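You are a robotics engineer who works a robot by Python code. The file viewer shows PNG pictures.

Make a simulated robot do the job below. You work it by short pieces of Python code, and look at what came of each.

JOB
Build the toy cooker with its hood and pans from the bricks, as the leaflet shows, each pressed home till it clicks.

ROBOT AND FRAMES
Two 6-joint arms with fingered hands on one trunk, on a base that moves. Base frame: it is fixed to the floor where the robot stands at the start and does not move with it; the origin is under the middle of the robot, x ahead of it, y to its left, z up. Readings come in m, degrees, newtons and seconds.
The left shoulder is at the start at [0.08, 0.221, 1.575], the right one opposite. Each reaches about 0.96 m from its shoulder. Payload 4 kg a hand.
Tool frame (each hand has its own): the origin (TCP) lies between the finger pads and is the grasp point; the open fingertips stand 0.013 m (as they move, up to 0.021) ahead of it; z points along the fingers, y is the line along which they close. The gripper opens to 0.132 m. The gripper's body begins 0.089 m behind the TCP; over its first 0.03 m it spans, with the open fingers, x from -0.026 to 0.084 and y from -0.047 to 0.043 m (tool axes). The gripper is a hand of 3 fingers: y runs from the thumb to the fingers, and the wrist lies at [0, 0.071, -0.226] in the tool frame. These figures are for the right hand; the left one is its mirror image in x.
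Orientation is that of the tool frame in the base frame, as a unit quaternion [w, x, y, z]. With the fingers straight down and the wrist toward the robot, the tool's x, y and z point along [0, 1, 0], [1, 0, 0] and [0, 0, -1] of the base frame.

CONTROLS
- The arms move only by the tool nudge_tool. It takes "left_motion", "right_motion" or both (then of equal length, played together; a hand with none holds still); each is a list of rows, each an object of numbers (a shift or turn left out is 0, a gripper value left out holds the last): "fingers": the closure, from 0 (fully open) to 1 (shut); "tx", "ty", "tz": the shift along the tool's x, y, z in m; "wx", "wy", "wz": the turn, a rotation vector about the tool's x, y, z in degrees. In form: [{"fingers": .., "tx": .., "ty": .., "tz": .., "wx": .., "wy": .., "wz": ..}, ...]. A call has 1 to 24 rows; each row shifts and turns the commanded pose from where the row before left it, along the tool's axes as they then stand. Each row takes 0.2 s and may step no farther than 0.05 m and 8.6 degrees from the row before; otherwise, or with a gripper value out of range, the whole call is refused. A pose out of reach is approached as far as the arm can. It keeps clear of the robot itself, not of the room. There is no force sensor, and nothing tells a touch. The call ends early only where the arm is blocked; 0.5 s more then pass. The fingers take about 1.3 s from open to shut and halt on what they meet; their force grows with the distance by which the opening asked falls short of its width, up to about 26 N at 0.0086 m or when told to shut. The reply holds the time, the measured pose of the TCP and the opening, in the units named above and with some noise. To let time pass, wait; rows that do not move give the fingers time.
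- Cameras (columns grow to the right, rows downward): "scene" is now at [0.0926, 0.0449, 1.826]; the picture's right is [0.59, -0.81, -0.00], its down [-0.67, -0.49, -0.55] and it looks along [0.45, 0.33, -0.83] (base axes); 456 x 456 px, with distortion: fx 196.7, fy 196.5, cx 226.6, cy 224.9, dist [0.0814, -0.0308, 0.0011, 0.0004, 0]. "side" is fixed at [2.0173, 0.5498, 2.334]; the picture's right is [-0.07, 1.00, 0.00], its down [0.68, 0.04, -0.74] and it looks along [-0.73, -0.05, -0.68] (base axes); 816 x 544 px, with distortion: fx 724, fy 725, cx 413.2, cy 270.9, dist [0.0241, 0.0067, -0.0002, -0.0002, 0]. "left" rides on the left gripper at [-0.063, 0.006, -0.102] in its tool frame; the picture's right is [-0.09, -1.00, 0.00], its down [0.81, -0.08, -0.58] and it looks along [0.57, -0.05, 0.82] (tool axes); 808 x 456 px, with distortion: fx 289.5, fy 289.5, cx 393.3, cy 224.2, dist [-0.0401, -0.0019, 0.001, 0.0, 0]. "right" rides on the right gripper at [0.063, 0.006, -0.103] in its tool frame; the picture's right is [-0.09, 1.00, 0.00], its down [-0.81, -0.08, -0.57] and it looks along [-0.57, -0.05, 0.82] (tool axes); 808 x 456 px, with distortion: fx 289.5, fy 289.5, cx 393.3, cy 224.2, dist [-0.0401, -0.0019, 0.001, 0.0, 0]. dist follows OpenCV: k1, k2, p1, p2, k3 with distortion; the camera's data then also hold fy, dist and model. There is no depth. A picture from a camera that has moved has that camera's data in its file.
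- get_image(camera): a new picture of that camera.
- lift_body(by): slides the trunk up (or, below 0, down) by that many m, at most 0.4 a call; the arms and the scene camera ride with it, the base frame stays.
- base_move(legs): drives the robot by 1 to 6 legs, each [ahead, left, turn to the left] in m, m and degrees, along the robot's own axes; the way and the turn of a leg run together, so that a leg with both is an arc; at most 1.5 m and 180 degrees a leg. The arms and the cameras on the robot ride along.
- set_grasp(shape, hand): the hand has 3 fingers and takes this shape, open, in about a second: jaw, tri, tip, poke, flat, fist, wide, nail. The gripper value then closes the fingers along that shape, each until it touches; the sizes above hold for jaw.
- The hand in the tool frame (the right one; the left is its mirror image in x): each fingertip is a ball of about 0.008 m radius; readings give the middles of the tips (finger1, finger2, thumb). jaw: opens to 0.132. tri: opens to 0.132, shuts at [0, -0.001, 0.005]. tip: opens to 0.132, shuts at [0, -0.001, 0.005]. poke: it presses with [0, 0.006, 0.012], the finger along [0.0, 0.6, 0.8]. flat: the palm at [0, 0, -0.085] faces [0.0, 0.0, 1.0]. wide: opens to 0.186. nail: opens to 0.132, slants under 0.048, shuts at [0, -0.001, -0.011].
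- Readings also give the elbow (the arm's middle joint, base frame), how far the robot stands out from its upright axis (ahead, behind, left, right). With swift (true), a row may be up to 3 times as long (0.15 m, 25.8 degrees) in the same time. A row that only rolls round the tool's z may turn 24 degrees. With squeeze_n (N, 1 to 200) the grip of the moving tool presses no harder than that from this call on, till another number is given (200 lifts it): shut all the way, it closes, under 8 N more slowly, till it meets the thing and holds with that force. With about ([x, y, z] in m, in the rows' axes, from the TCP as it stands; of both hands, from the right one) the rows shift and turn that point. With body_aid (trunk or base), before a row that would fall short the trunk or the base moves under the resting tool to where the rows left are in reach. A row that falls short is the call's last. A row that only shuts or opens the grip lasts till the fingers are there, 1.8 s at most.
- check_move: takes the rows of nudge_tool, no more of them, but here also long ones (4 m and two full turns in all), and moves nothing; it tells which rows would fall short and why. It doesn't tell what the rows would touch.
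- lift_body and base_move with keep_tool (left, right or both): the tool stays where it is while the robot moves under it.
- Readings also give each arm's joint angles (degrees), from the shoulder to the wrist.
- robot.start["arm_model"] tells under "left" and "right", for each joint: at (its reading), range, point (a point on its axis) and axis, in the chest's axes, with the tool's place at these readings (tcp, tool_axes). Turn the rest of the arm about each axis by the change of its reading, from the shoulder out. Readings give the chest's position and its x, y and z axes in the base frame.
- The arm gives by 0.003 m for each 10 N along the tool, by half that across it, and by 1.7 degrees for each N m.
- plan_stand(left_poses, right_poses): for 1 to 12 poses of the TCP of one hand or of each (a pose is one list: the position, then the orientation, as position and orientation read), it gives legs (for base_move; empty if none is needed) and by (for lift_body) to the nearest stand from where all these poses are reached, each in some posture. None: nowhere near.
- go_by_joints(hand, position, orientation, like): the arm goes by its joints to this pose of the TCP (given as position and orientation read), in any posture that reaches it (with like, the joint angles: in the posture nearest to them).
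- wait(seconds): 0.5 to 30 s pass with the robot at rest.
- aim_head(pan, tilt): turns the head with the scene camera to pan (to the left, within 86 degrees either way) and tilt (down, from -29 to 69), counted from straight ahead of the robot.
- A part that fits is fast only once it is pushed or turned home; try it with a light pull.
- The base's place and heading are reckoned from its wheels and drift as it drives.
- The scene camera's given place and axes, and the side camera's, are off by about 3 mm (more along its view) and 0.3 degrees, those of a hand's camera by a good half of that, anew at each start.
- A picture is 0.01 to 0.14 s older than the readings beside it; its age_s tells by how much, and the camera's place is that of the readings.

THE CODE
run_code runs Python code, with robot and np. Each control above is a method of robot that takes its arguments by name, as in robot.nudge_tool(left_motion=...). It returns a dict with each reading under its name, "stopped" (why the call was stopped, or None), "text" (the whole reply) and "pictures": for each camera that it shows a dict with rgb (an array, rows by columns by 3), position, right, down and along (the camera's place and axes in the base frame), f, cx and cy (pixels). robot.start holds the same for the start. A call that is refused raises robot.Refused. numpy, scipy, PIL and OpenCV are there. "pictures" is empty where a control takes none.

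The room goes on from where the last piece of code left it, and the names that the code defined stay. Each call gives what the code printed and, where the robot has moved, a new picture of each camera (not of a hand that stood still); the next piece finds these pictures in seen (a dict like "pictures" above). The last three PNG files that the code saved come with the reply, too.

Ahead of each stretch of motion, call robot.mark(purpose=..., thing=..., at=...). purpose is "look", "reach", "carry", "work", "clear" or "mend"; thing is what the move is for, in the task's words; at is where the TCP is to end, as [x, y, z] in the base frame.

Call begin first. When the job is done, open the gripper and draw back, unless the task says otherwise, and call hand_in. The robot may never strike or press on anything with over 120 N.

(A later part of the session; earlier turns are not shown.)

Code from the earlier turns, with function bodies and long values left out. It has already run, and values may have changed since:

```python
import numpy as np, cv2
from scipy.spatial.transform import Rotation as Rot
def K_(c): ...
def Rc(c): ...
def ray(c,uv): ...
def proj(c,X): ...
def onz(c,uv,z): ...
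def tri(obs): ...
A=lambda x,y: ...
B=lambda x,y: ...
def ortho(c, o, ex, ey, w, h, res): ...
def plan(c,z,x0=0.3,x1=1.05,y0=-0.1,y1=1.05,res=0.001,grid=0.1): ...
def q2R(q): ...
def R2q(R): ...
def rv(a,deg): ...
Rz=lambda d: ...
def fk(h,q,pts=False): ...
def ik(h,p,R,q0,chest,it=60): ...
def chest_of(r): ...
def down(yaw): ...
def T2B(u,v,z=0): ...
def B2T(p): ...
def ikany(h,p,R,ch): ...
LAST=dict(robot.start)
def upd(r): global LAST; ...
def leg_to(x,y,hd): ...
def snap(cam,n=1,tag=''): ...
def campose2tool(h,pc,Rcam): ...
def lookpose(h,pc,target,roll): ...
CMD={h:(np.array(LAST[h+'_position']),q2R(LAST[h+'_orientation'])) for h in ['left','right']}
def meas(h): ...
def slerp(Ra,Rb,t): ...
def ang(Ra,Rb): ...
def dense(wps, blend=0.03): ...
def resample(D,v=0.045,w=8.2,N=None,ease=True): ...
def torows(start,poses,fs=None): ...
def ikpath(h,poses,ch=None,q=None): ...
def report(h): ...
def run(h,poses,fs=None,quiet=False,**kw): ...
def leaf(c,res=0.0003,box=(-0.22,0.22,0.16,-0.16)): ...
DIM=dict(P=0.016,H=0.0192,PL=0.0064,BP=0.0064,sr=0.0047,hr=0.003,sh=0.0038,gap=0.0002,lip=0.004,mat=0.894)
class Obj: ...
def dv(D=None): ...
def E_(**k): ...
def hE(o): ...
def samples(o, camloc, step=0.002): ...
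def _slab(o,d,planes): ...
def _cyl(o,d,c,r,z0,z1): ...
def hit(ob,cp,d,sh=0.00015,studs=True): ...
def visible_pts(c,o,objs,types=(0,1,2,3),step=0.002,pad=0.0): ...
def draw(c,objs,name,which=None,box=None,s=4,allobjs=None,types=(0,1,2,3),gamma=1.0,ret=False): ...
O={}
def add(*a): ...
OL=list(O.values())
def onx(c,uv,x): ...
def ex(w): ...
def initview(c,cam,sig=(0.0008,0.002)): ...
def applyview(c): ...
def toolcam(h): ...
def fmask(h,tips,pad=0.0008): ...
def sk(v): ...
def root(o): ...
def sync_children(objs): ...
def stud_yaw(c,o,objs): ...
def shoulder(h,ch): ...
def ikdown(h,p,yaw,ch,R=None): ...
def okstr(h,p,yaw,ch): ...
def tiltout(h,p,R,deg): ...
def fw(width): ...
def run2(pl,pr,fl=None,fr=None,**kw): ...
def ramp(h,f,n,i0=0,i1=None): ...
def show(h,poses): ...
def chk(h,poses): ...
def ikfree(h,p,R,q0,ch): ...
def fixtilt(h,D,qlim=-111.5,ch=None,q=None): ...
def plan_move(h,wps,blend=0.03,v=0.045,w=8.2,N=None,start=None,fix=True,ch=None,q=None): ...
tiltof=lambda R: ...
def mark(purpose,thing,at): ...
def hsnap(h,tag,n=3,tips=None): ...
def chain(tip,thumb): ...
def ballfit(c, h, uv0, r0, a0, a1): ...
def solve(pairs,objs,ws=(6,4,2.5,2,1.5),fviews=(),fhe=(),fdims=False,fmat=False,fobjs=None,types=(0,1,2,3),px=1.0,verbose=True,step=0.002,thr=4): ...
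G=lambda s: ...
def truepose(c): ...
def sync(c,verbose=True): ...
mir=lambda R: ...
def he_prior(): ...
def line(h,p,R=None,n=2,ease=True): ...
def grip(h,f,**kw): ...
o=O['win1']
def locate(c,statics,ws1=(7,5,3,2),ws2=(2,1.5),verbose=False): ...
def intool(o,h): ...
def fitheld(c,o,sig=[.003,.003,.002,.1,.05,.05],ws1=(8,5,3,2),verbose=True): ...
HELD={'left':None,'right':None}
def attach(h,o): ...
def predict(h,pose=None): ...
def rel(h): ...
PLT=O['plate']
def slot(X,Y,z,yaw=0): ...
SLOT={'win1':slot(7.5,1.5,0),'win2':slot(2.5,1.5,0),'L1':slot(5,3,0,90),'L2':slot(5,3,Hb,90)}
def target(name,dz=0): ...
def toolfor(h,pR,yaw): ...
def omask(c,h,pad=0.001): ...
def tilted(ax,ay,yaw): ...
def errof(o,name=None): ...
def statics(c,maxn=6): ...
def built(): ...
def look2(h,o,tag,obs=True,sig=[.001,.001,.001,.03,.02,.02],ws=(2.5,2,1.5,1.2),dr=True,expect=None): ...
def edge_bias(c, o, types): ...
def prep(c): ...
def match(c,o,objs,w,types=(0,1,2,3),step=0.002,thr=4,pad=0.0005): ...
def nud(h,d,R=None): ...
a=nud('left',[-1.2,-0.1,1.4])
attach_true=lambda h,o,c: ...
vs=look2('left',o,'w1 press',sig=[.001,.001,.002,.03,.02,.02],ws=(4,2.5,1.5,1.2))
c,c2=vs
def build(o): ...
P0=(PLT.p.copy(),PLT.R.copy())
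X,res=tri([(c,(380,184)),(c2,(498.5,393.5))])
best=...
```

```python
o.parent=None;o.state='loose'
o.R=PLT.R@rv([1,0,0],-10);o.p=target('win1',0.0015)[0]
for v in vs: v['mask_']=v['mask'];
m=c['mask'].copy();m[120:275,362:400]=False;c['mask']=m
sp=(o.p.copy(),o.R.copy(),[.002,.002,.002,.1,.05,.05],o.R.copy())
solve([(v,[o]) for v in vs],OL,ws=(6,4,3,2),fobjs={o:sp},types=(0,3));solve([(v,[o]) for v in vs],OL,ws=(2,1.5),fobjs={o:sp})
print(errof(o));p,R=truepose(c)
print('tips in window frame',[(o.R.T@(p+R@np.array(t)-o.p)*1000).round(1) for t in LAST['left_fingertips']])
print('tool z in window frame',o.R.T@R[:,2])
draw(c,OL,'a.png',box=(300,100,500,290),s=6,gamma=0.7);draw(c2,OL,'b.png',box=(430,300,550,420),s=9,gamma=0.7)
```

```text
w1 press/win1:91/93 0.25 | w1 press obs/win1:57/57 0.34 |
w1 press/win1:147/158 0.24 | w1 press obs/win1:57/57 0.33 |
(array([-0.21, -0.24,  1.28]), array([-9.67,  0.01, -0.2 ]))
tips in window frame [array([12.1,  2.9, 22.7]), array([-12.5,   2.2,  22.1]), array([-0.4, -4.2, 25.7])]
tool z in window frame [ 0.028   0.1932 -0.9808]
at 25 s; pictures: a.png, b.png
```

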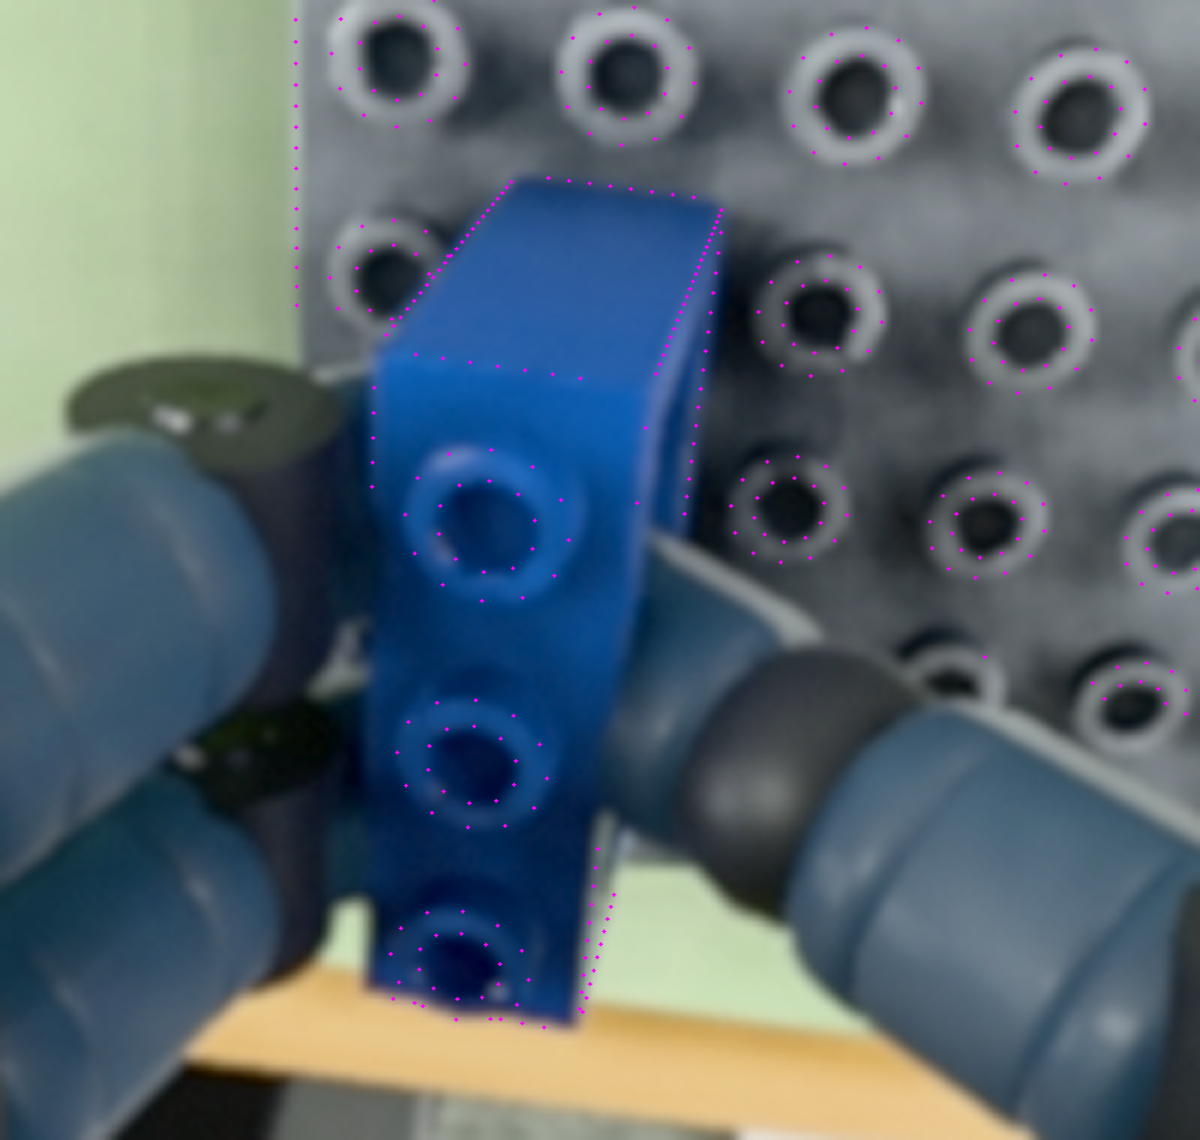

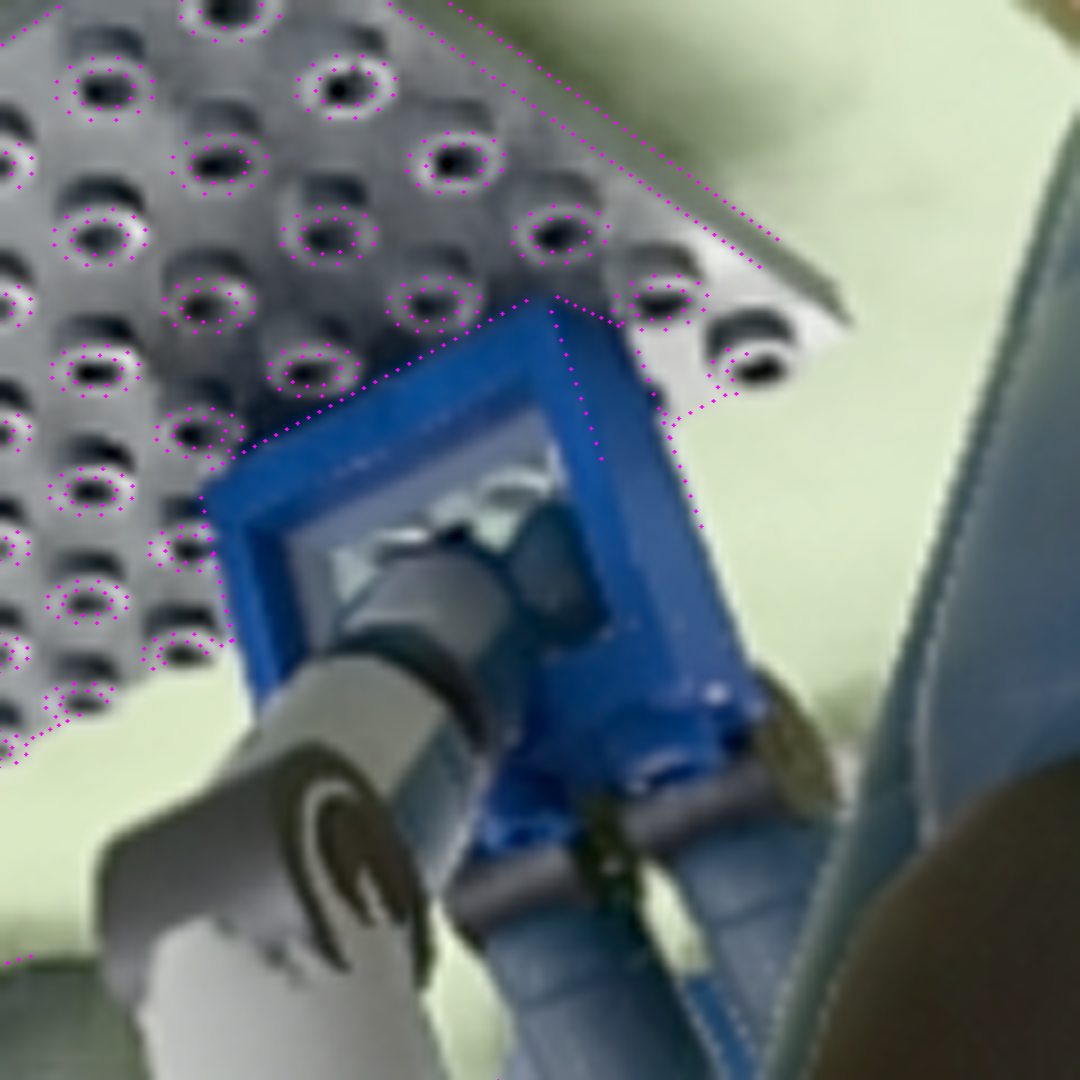

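```python
PLT.p,PLT.R=P0[0].copy(),P0[1].copy()
sync(c)
top=target('win1')[0]+[0,0,0.0426]
mark('mend','first window brick: set the baseplate down and let go',top+[0,0,0.02])
p_,R_=CMD['left'];dn=p_-[0,0,0.007]
poses=[(p_-[0,0,0.004],R_),(dn,R_),(dn,R_),(dn,R_),(dn,R_)]
up=top+[0,0,0.021]
poses+=[(dn+(up-dn)*t,slerp(R_,down(103),t)) for t in (0.3,0.7,1.0,1.0)]
run('left',poses,[1.0,1.0,0.9,0.8,0.72,0.72,0.72,0.72,0.72])
c=hsnap('left','w1 released');c2=hsnap('right','w1 released obs');c2['mask']=c2['mask']|omask(c2,'left');vs=[c,c2]
for v in vs: v['st']=[x for x in statics(v) if x is not o];locate(v,v['st'])
solve([(v,[PLT]) for v in vs],[x for x in OL if x is not o],ws=(8,6,4,3,2),fobjs={PLT:None},types=(0,3));solve([(v,[PLT]) for v in vs],OL,ws=(2,1.5),fobjs={PLT:None})
print(PLT.p,PLT.yaw)
o.p,o.R=target('win1')
draw(c,OL,'a.png',box=(300,0,620,260),s=4,gamma=0.7);draw(c2,OL,'b.png',box=(330,260,550,420),s=7,gamma=0.7)
```

```text
true-cmd mm [0.54 0.56 0.63] deg [ 0.23 -0.16 -0.14] | true-meas [ 0.68 -0.79 -0.63]
left t=28.3 pos [0.5986 0.1724 0.9613] err mm [-0.4  0.8  0. ] rot err [-0.23 -0.03  0.21] grip 0.0372 q [-40.7, 15.2, 0.0, 75.3, 32.1, -64.9, 124.8] chest z 1.5749 stopped None
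w1 released/plate:115/129 1.06 | w1 released obs/plate:309/310 0.39 |
w1 released/plate:873/884 0.19 | w1 released obs/plate:1467/1473 0.26 |
[0.6421 0.1602 0.8913] 13.00614895899716
at 28 s; pictures: scene, left, side, a.png, b.png
```

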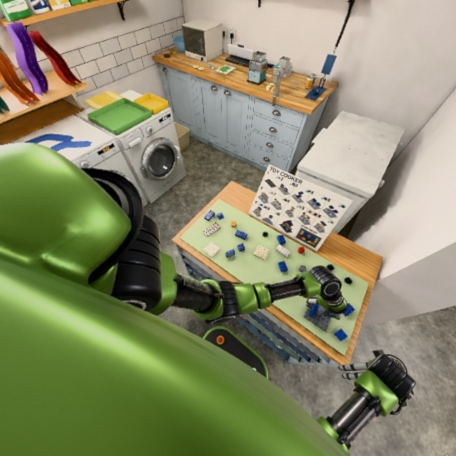

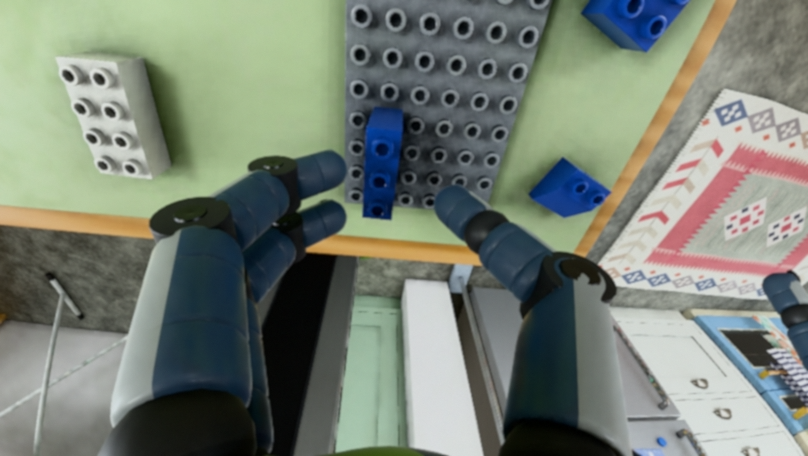

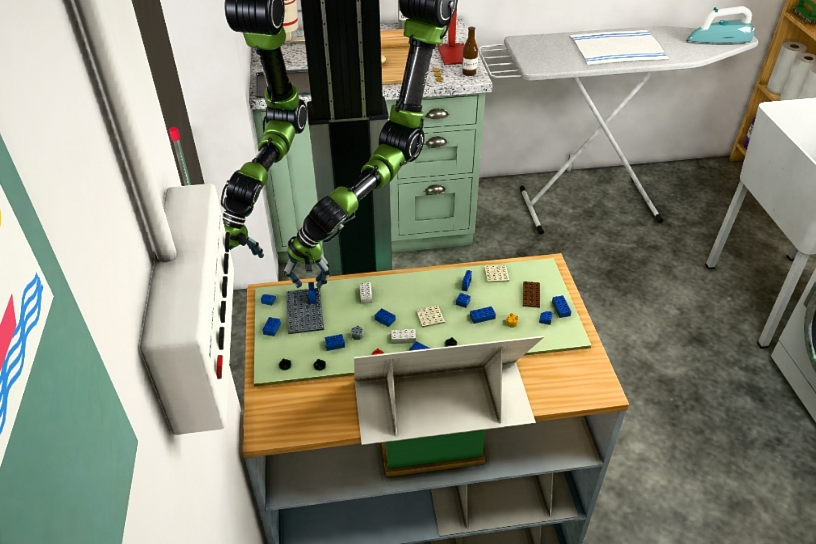

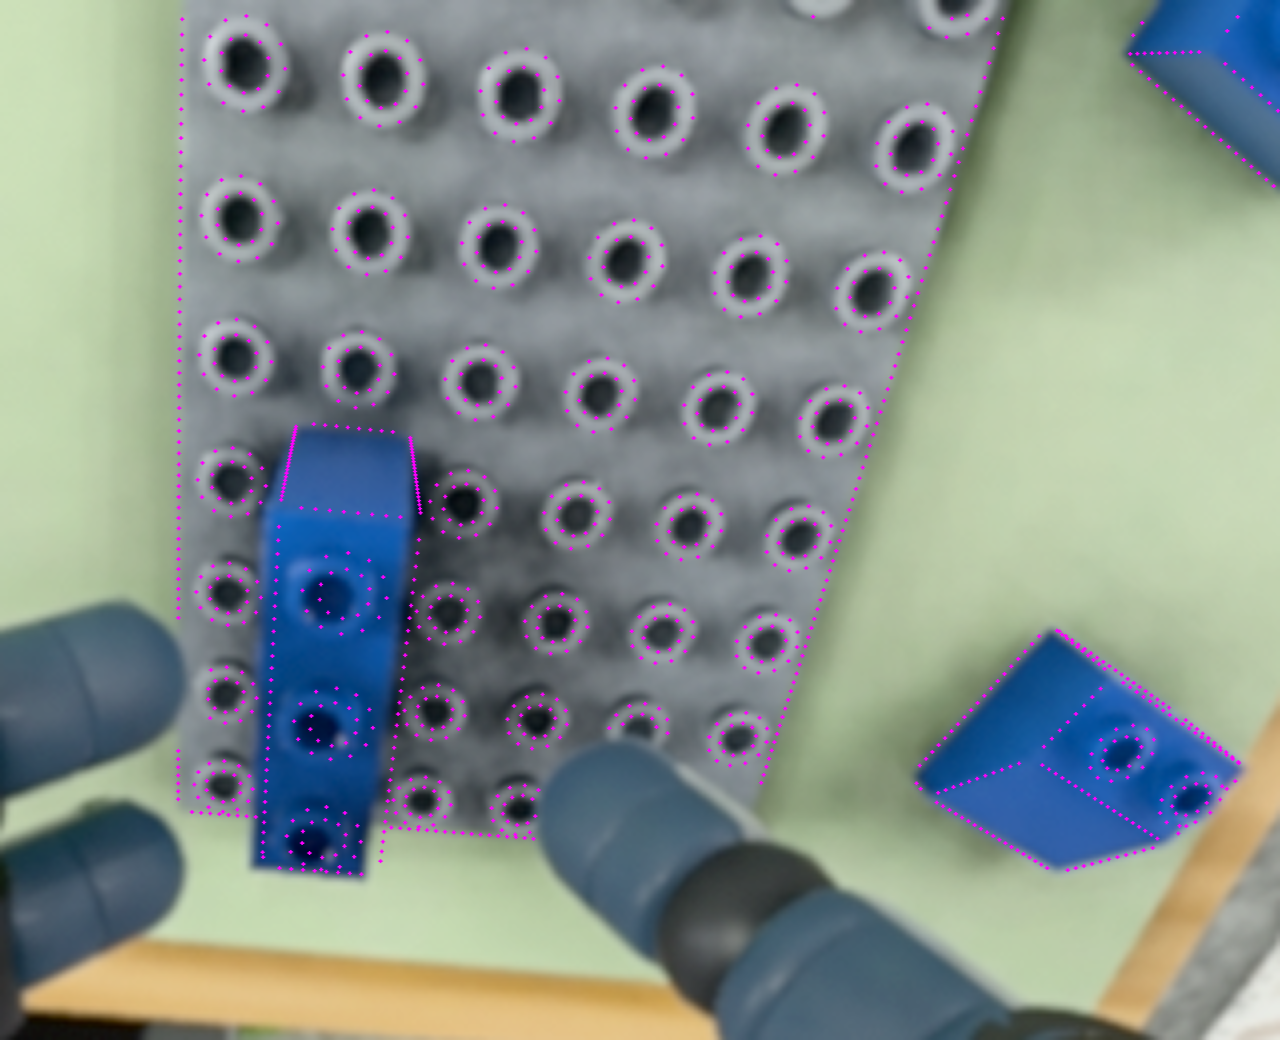

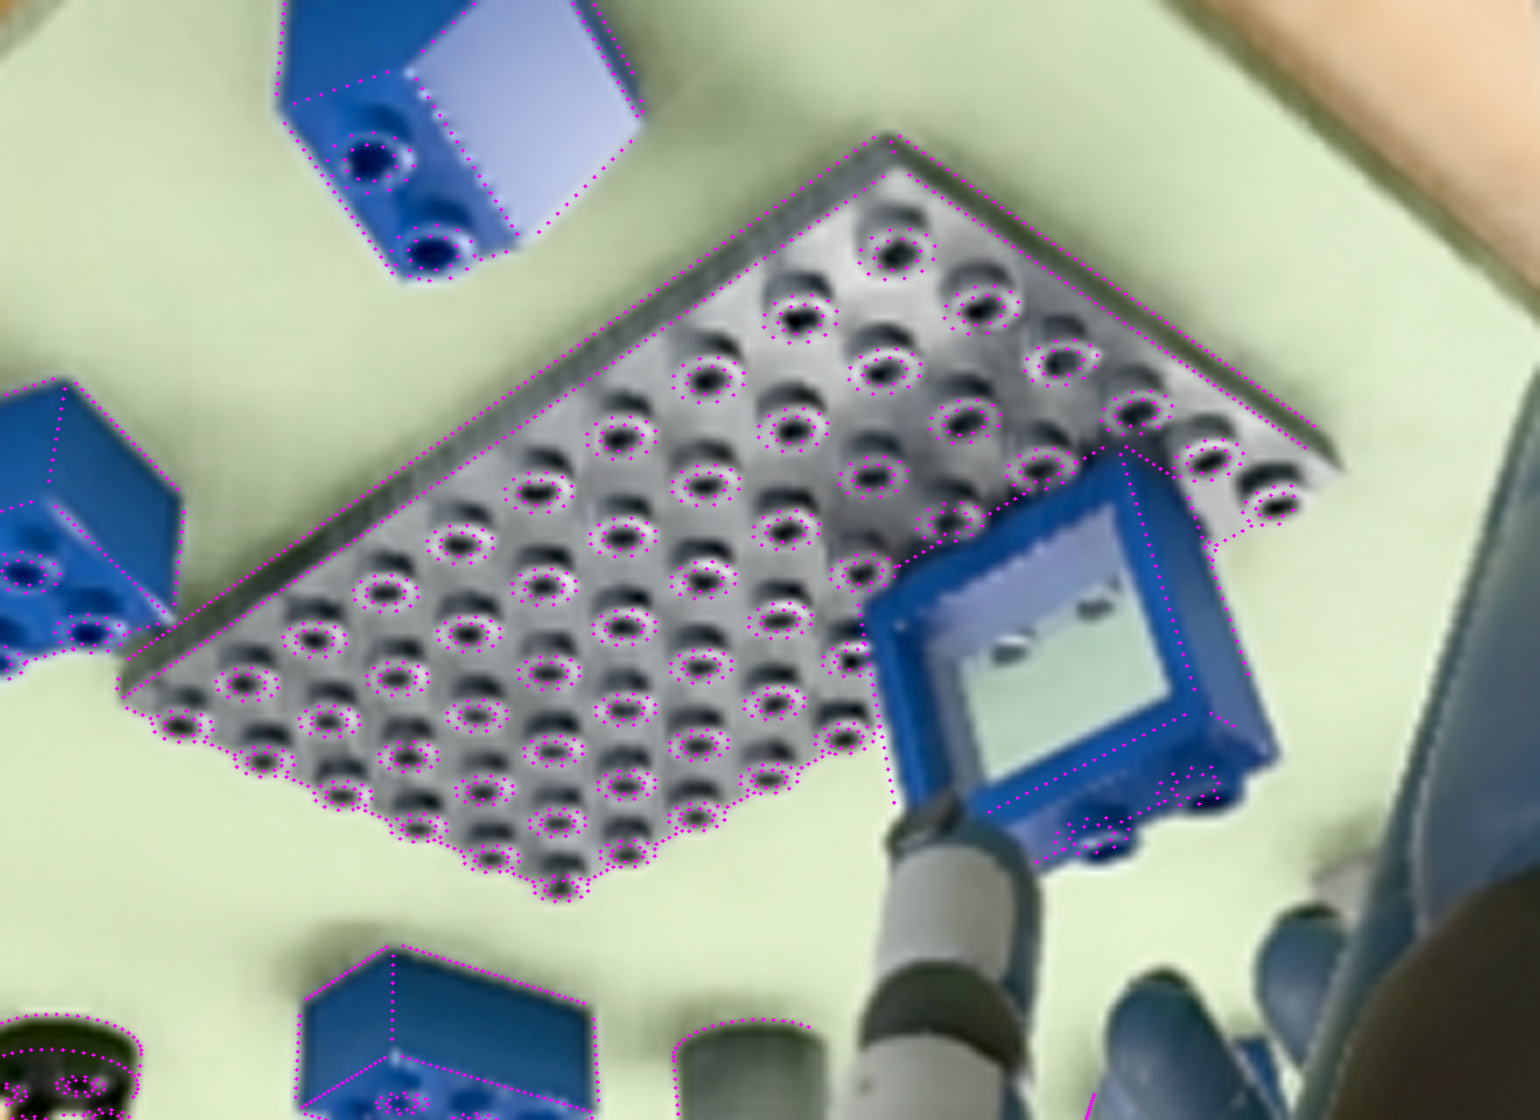

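```python
def fitfree(vs,o,sig=[.001,.001,.002,.05,.03,.02],ws1=(4,3,2)):
    sp=(o.p.copy(),o.R.copy(),sig,o.R.copy())
    solve([(v,[o]) for v in vs],OL,ws=ws1,fobjs={o:sp},types=(0,3),verbose=False)
    s=solve([(v,[o]+built()+v.get('st',[])) for v in vs],OL,ws=(2,1.5,1.2),fviews=vs,fobjs={o:sp,PLT:None},verbose=False)
    solve([(v,[o]) for v in vs],OL,ws=(1.2,),fobjs={o:(o.p.copy(),o.R.copy(),[1e-6]*6,np.eye(3))})
    print('ERR',o.name,errof(o),'sd',(s[('o',o.name)][:3]*1000).round(2),'plate',PLT.p,round(PLT.yaw,2))
fitfree(vs,o);sync(c)
top=target('win1')[0]+[0,0,0.0426];yw=PLT.yaw+90
cont=top+[0,0,0.0125]
mark('work','first window brick: press home',cont)
poses=[(top+[0,0,0.022],down(yw))]*2+[(cont+[0,0,z],down(yw)) for z in (0.004,0.0,-0.003,-0.006,-0.007,-0.007)]
run('left',poses[:2],[0.9,1.0]);run('left',poses[2:])
print(LAST['left_fingertips'])
o.p,o.R=target('win1')
vs=look2('left',o,'w1 pressed',sig=[.001,.001,.002,.05,.03,.02],ws=(3,2,1.5,1.2))
```

```text
w1 released/win1:170/176 0.17 | w1 released obs/win1:123/125 0.29 |
ERR win1 (array([-0.12, -0.02,  1.4 ]), array([-2.41, -0.  , -0.33])) sd [0.23 0.23 0.2 ] plate [0.6421 0.1602 0.8913] 13.01
true-cmd mm [-0.81 -0.84  0.48] deg [-0.22  0.12  0.13] | true-meas [-0.42 -1.68  0.44]
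left t=30.3 pos [0.5979 0.1745 0.9631] err mm [ 0.2 -0.   0.8] rot err [ 0.24 -0.09  0.09] grip 0.0002 q [-40.5, 14.9, 0.0, 76.1, 31.6, -65.4, 124.9] chest z 1.5749 stopped None
left t=32.1 pos [0.6    0.1756 0.9513] err mm [2.3 1.1 5.5] rot err [ 0.05 -0.46  0.2 ] grip 0.0002 q [-40.4, 15.2, 0.0, 73.4, 32.3, -63.3, 123.2] chest z 1.5758 stopped None
[[-0.0125, -0.0008, 0.0018], [0.0127, -0.0017, 0.0018], [0.0001, 0.002, 0.0004]]
w1 pressed/win1:59/60 0.07 | w1 pressed/plate:781/792 0.20 | w1 pressed obs/win1:82/84 0.21 | w1 pressed obs/plate:1432/1453 0.24 |
ERR (array([-0.1 , -0.16,  0.69]), array([-3.18, -0.07, -0.01])) sd [0.25 0.31 0.33] | plate [0.6421 0.1601 0.8913] 13.04 | tool-cmd (plate axes) [1.63 0.18 5.29] in tool [ 2.09 -0.31 52.68]
at 32 s; pictures: scene, left, side, a.png
```

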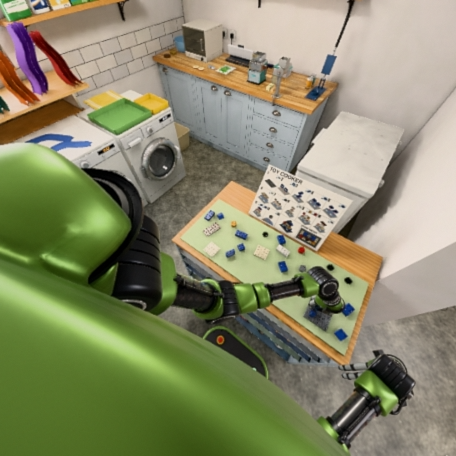

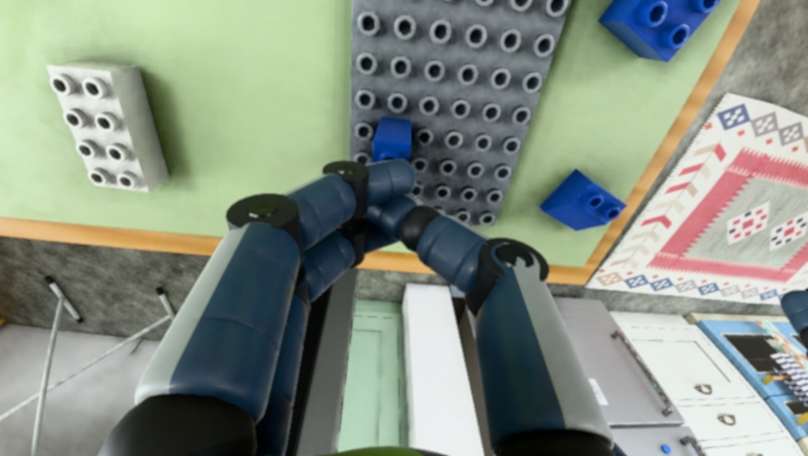

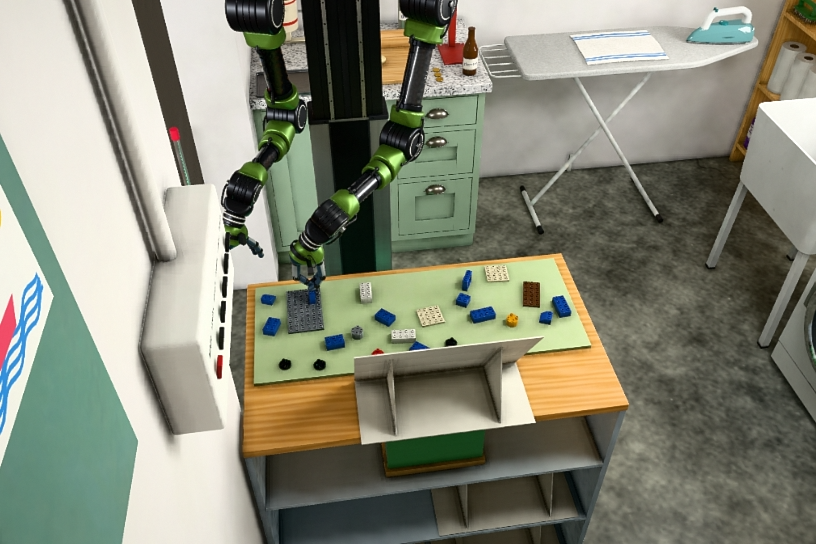

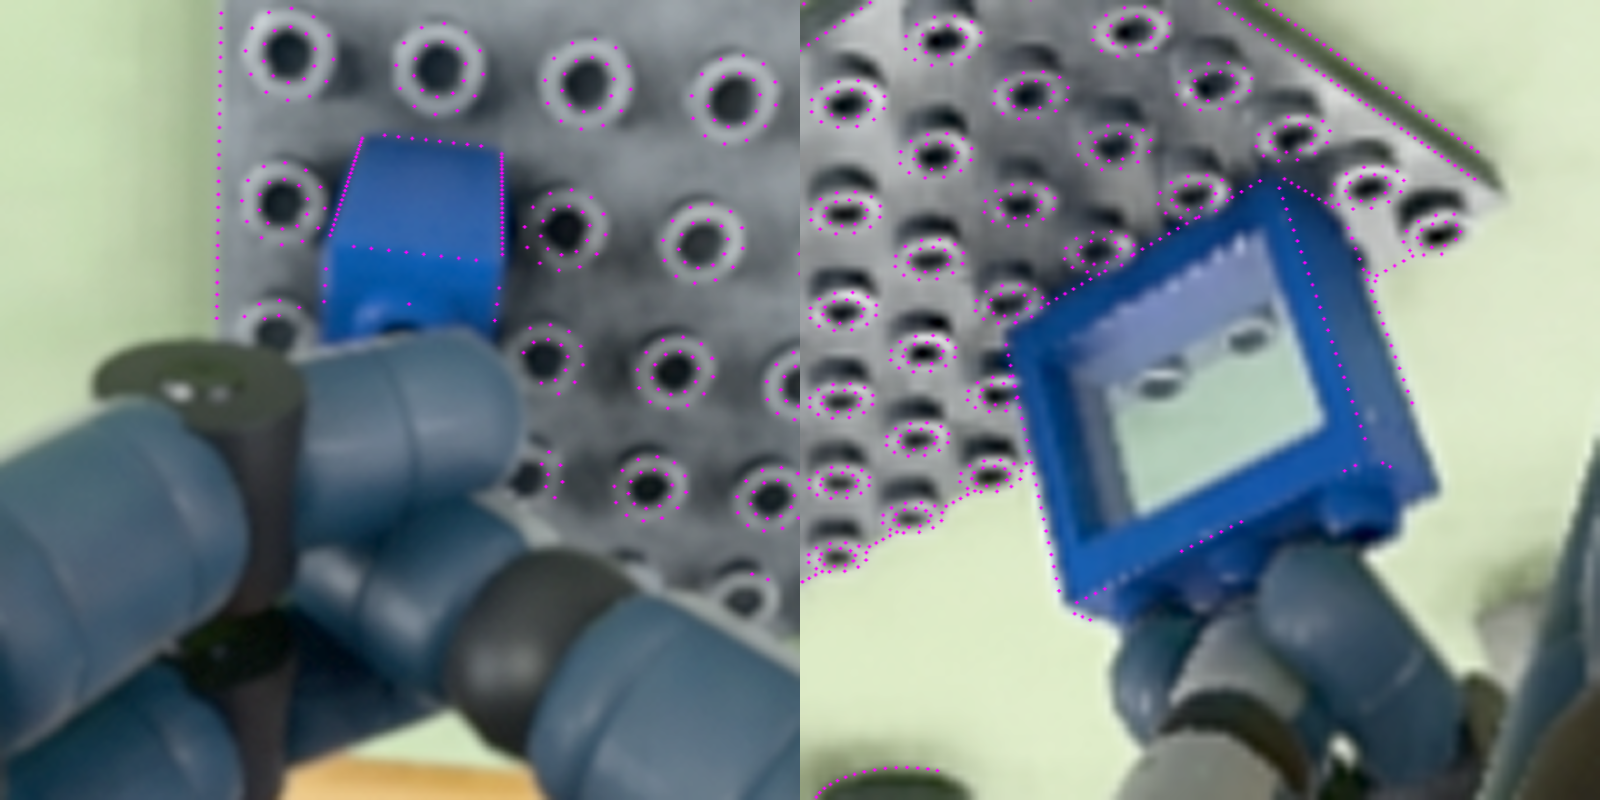

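```python
run('left',[nud('left',[-0.3,-1.2,-0.8]),nud('left',[-0.6,-2.4,-1.8]),nud('left',[-0.6,-2.4,-1.8])])
print(LAST['left_fingertips'])
o.p,o.R=target('win1')
vs=look2('left',o,'w1 pressed2',sig=[.001,.001,.002,.05,.03,.02],ws=(3,2,1.5,1.2))
```

```text
left t=33.3 pos [0.5997 0.1734 0.9469] err mm [2.  1.3 2.9] rot err [ 0.14 -0.21  0.2 ] grip 0.0002 q [-40.6, 15.4, 0.0, 72.5, 32.3, -62.7, 123.2] chest z 1.5752 stopped None
[[-0.0125, -0.0062, 0.0006], [0.0118, -0.0055, -0.0006], [-0.0005, 0.0088, -0.0027]]
w1 pressed2/win1:52/55 0.14 | w1 pressed2/plate:763/775 0.20 | w1 pressed2 obs/win1:62/62 0.15 | w1 pressed2 obs/plate:1435/1452 0.23 |
ERR (array([-0.16, -0.14,  0.21]), array([-0.14,  0.09,  0.12])) sd [0.32 0.38 0.42] | plate [0.6421 0.1602 0.8913] 13.0 | tool-cmd (plate axes) [1.02 1.04 2.67] in tool [ 0.79  1.2  48.76]
at 33 s; pictures: scene, left, side, a.png
```

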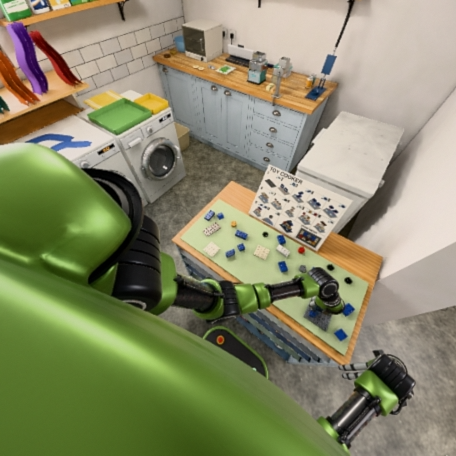

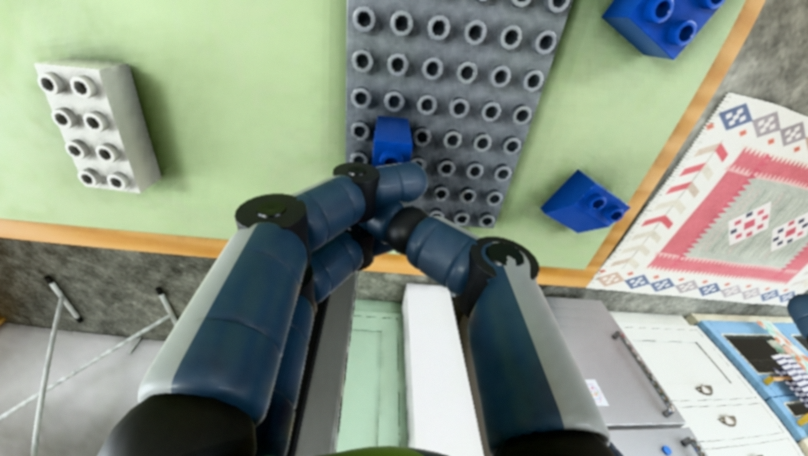

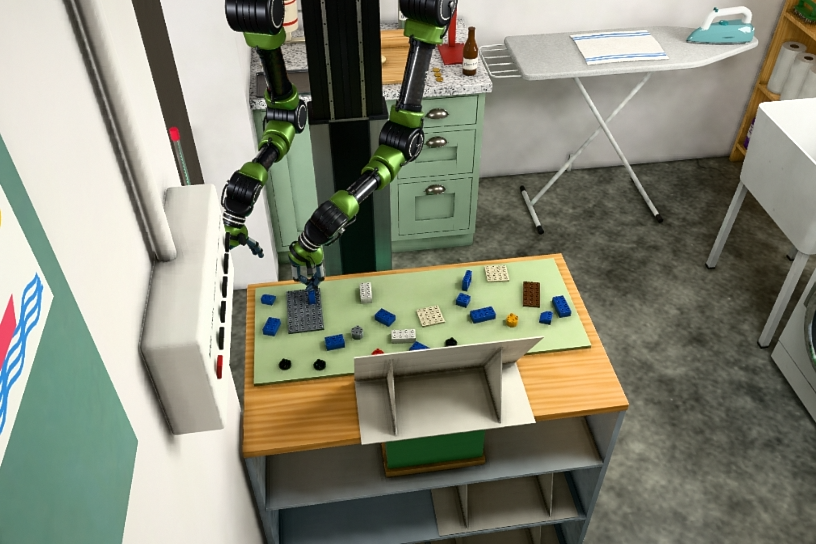

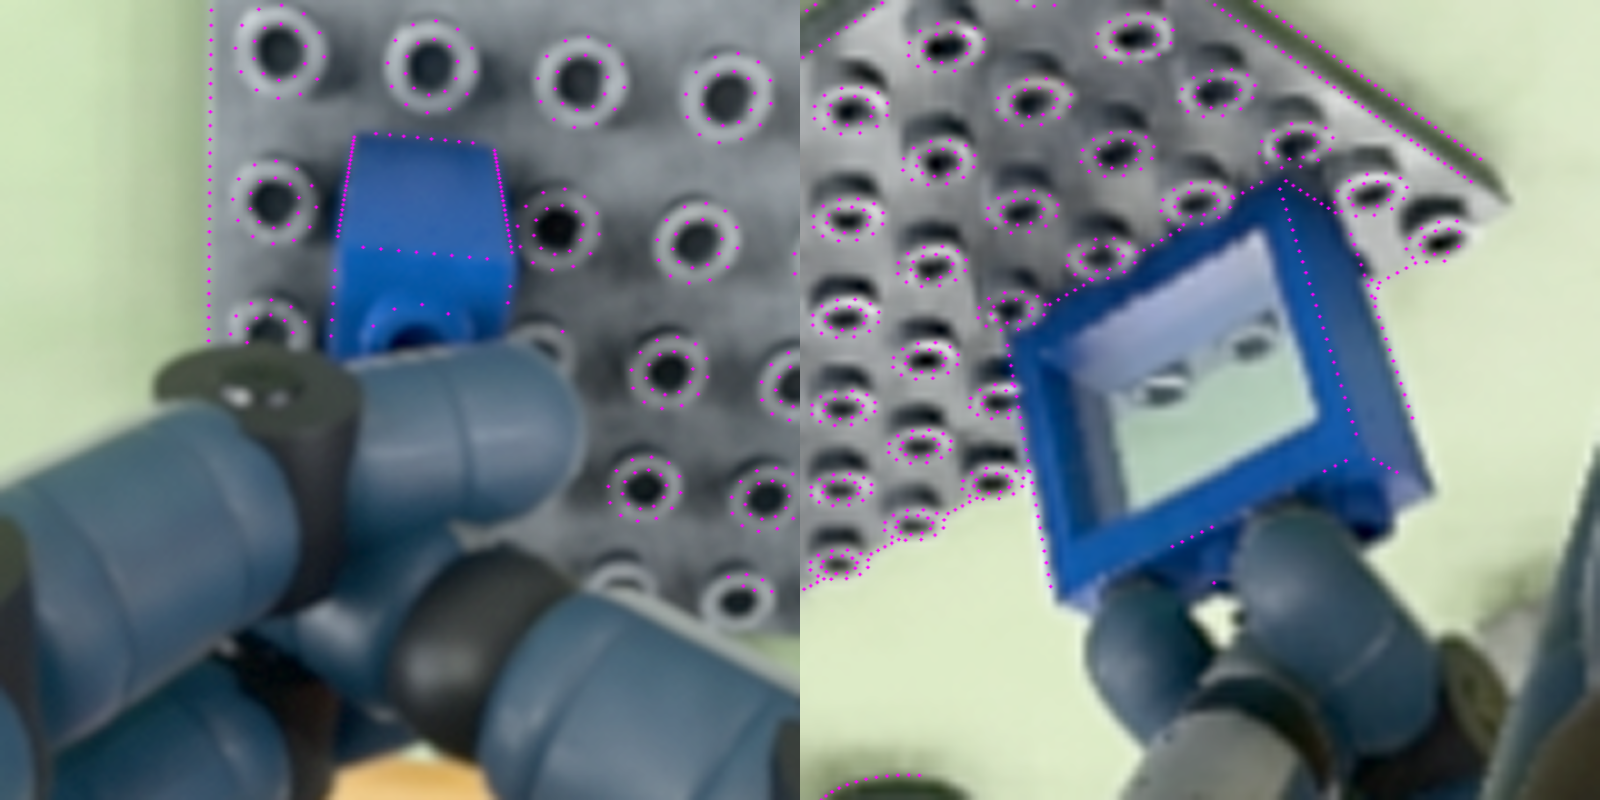

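```python
build(o)
def graspose(o,lp,lR,yaw):
    sym=[0,180] if o.nx!=o.ny or o.kind=='slope' else [0,90,180,270]
    R=min((o.R@Rz(s)@lR.T for s in sym),key=lambda R:ang(R,down(yaw)));return o.p-R@np.array(lp),R
o=O['win2'];WL=(np.array([0,-0.0034,0.0407]),tilted(0,4.6,180))
g,Rg=graspose(o,*WL,75)
p_,R_=CMD['left']
hov=g+[0,0,0.024]
wl=[(p_+[0,0,0.035],R_),(g+[0.01,-0.03,0.045],Rz(20)@Rg),(hov,Rz(6)@Rg)]
pl=plan_move('left',wl,blend=[0.025,0.04],v=0.042,fix=False);pl.append(pl[-1]);print(show('left',pl+[(g+[0,0,0.01],Rg),(g,Rg)]).round(0)[:,[3,5,6]].T)
print(np.array([p for p,_ in pl]).T.round(3))
t=chk('left',pl+[(g+[0,0,0.01],Rg),(g,Rg)])
```

```text
left 16 rows; max err 0.0000 q4 min 76 q6 min -113.6 q7 [124.  53.] bad rows [] z min 0.932
[[  76.   83.   87.   90.   93.   95.   97.   97.   98.   97.   95.   91.   89.   89.   86.   84.]
 [ -66.  -71.  -75.  -79.  -83.  -87.  -91.  -95.  -99. -103. -107. -112. -113. -113. -114. -112.]
 [ 124.  122.  119.  115.  110.  106.  101.   95.   90.   85.   77.   65.   61.   61.   54.   53.]]
[[0.597 0.59  0.583 0.576 0.568 0.561 0.553 0.546 0.538 0.531 0.523 0.515 0.513 0.513]
 [0.175 0.211 0.251 0.291 0.331 0.371 0.411 0.451 0.491 0.531 0.571 0.598 0.606 0.606]
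 [0.968 0.979 0.979 0.978 0.978 0.978 0.978 0.978 0.977 0.977 0.973 0.961 0.956 0.956]]
every row is in reach
left fingertips at the last pose, as now bent (base frame): [[0.523, 0.6, 0.932], [0.5, 0.606, 0.932], [0.514, 0.616, 0.935]]
at 33 s; pictures: scene, side
```

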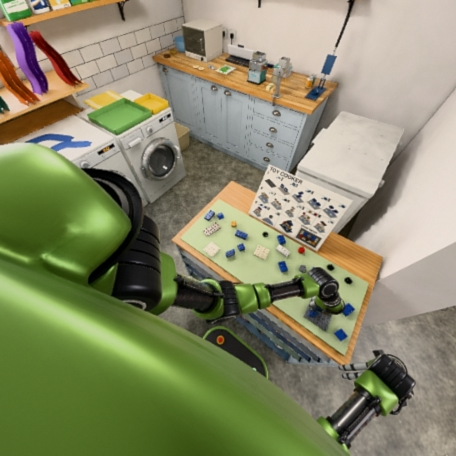

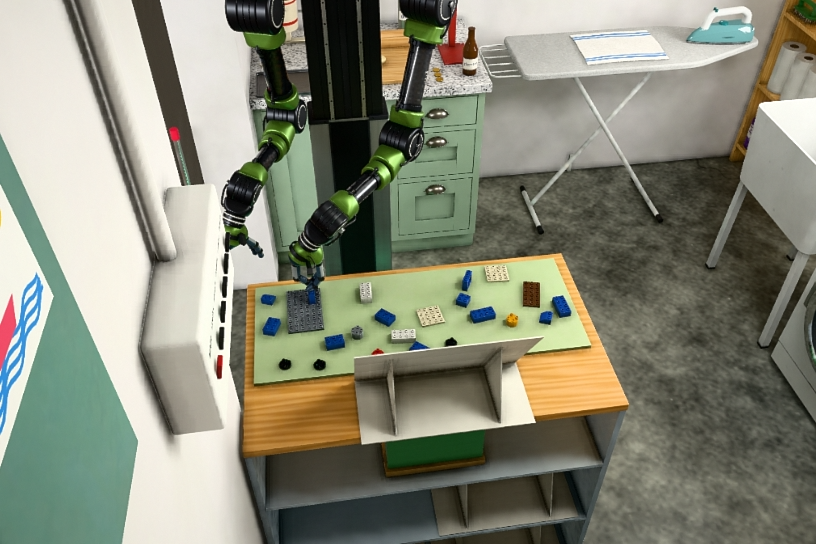

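```python
mark('reach','second window brick',g)
run('left',pl,[None]+ramp('left',fw(0.031),len(pl)-1,1,7))
def checkbuilt(vs,names,sig=[.0005,.0005,.001,.03,.02,.01]):
    for n in names:
        x=O[n];par=x.parent;x.parent=None;p_,R_=x.p.copy(),x.R.copy()
        s=solve([(v,[x]) for v in vs],OL,ws=(2.5,2,1.5,1.2),fobjs={x:(p_,R_,sig,PLT.R)},verbose=False)
        print('check',n,errof(x),'sd z %.2f'%(s[('o',n)][2]*1000));x.parent=par;x.p,x.R=p_,R_
def refit(vs,ws1=(5,3,2)):
    for v in vs: v['st']=statics(v);locate(v,v['st']) if len(v['st'])>=2 else None
    solve([(v,built()) for v in vs],OL,ws=ws1,fobjs={PLT:None},types=(0,3),verbose=False)
    solve([(v,built()+v['st']) for v in vs],OL,ws=(2,1.5,1.2),fviews=vs,fobjs={PLT:None},verbose=False);print('plate',PLT.p,round(PLT.yaw,2))
c2=hsnap('right','after w1');refit([c2]);checkbuilt([c2],['win1'])
def prelook(h,o,tag,dr=True,ws1=(7,5,3,2)):
    c=hsnap(h,tag);c['st']=[x for x in statics(c,7) if x is not o];locate(c,c['st']+([o] if len(c['st'])<3 else []))
    p0=o.p.copy();y0=o.yaw
    solve([(c,[o])],OL,ws=ws1,fobjs={o:None},types=(0,3),verbose=False)
    solve([(c,[o]+c['st'])],OL,ws=(2,1.5,1.2),fviews=[c],fobjs={x:None for x in [o]},verbose=False)
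    solve([(c,[o])],OL,ws=(1.5,1.2),fobjs={o:None})
    print(o.name,o.p,'yaw %.2f'%o.yaw,'moved mm',((o.p-p0)*1000).round(1),'deg %.1f'%(o.yaw-y0),'dl',(c['dl']*1000).round(1));sync(c)
    if dr: draw(c,OL,'a.png',box=(200,30,600,300),s=3)
    return c
c=prelook('left',o,'w2 pre')
```

```text
left t=36.7 pos [0.5112 0.607  0.9562] err mm [-1.5  0.8  0.1] rot err [-0.22  0.15 -0.05] grip 0.0315 q [15.9, 3.4, 0.0, 90.4, 30.6, -113.7, 60.8] chest z 1.5743 stopped None
plate [0.6419 0.1603 0.8913] 12.93
check win1 (array([-0.11,  0.11,  0.11]), array([-0.18,  0.24,  0.05])) sd z 0.36
w2 pre/win2:174/180 0.14 |
win2 [0.5127 0.6057 0.8913] yaw -14.94 moved mm [-0.1 -0.4 -0. ] deg -0.0 dl [ 0.4  0.1  0.2  0.   0.1 -0.2]
true-cmd mm [-0.54  0.91  0.82] deg [-0.34  0.17  0.05] | true-meas [1.01 0.14 0.72]
at 37 s; pictures: scene, left, side, a.png
```

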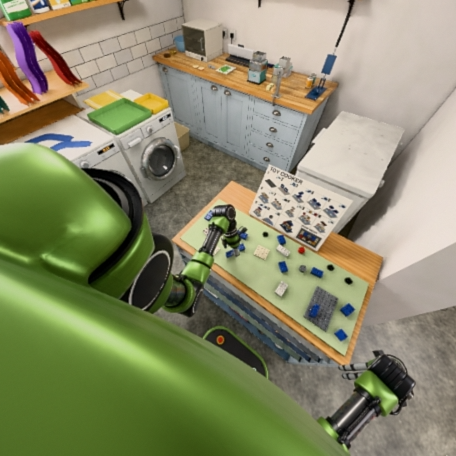

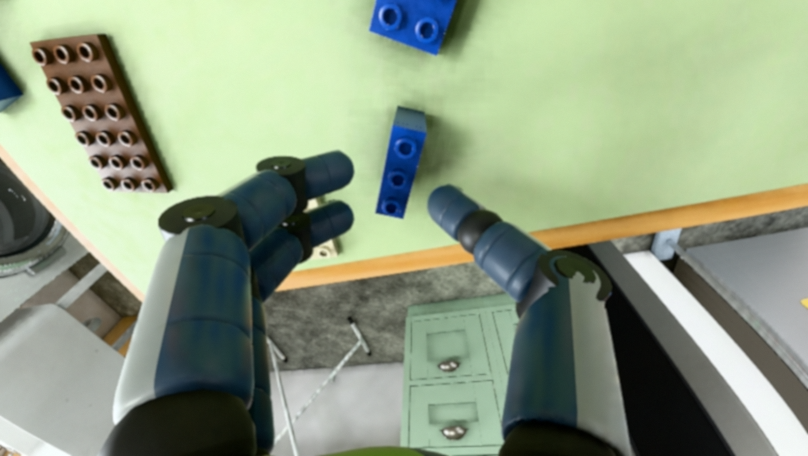

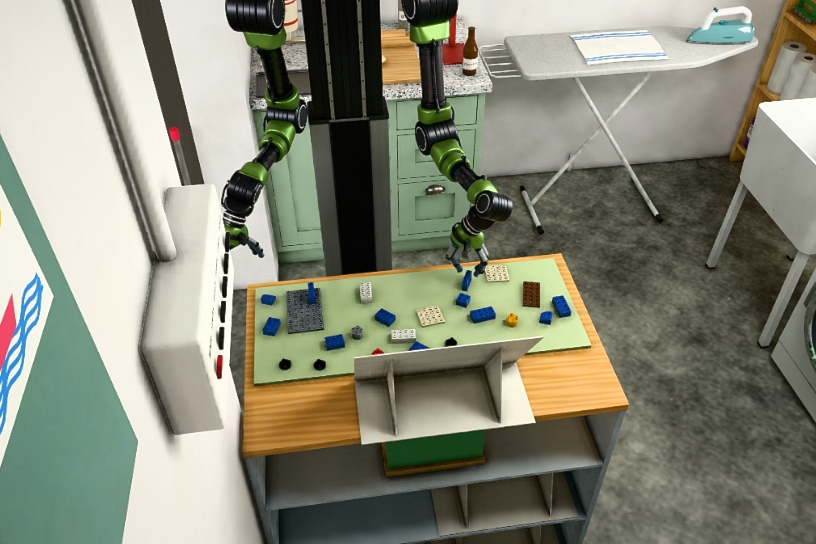

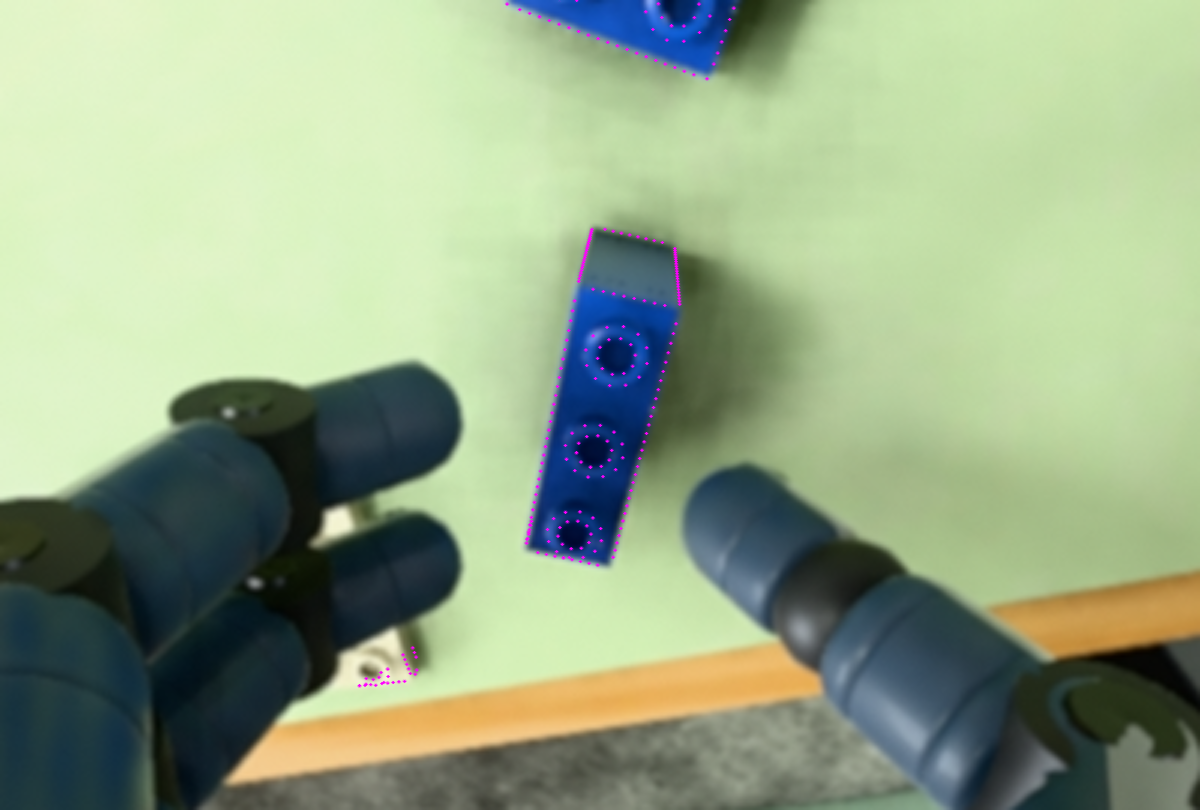

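```python
WL=(np.array([0,-0.0034,0.041]),tilted(0,4.6,180))
g,Rg=graspose(o,*WL,75)
pl=line('left',g,Rg,3)
run('left',pl+[pl[-1]],[None]*3+[1.0],squeeze_n=12);print(LAST['left_fingertips'])
def heldlook(h,o,tag,dr=True,ws1=(5,3,2),sig=[.003,.003,.001,.08,.05,.05]):
    c=hsnap(h,tag);c['st']=[x for x in statics(c,7) if x is not o]
    if len(c['st'])>=2: locate(c,c['st'])
    p0,R0_=o.p.copy(),o.R.copy()
    fitheld(c,o,sig,ws1);print('moved',((o.p-p0)*1000).round(1),np.degrees(Rot.from_matrix(R0_.T@o.R).as_rotvec()).round(1));sync(c);attach(h,o);o.state='held';rel(h)
    if dr: draw(c,OL,'a.png',box=(240,60,560,300),s=4,gamma=0.8)
    return c
c=heldlook('left',o,'w2 grasp')
```

```text
left t=39.0 pos [0.5123 0.6077 0.9342] err mm [-0.4  1.9  1.8] rot err [ 0.43 -0.38  0.09] grip 0.0031 q [15.3, 4.0, 0.0, 86.0, 27.5, -112.4, 53.4] chest z 1.5743 stopped None
[[-0.0124, 0.01, 0.0054], [0.0126, 0.0097, 0.0068], [0.0006, -0.014, 0.0048]]
w2 grasp/win2:132/134 0.16 |
moved [0.6 1.6 0.5] [0.  0.2 0.4]
true-cmd mm [0.05 2.67 3.03] deg [ 0.37 -0.32  0.13] | true-meas [0.43 0.81 1.23]
win2 in tool mm [-0.66 -4.78 43.38] z-axis tilt [-0.37  5.01] yaw 179.76
at 39 s; pictures: scene, left, side, a.png
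```

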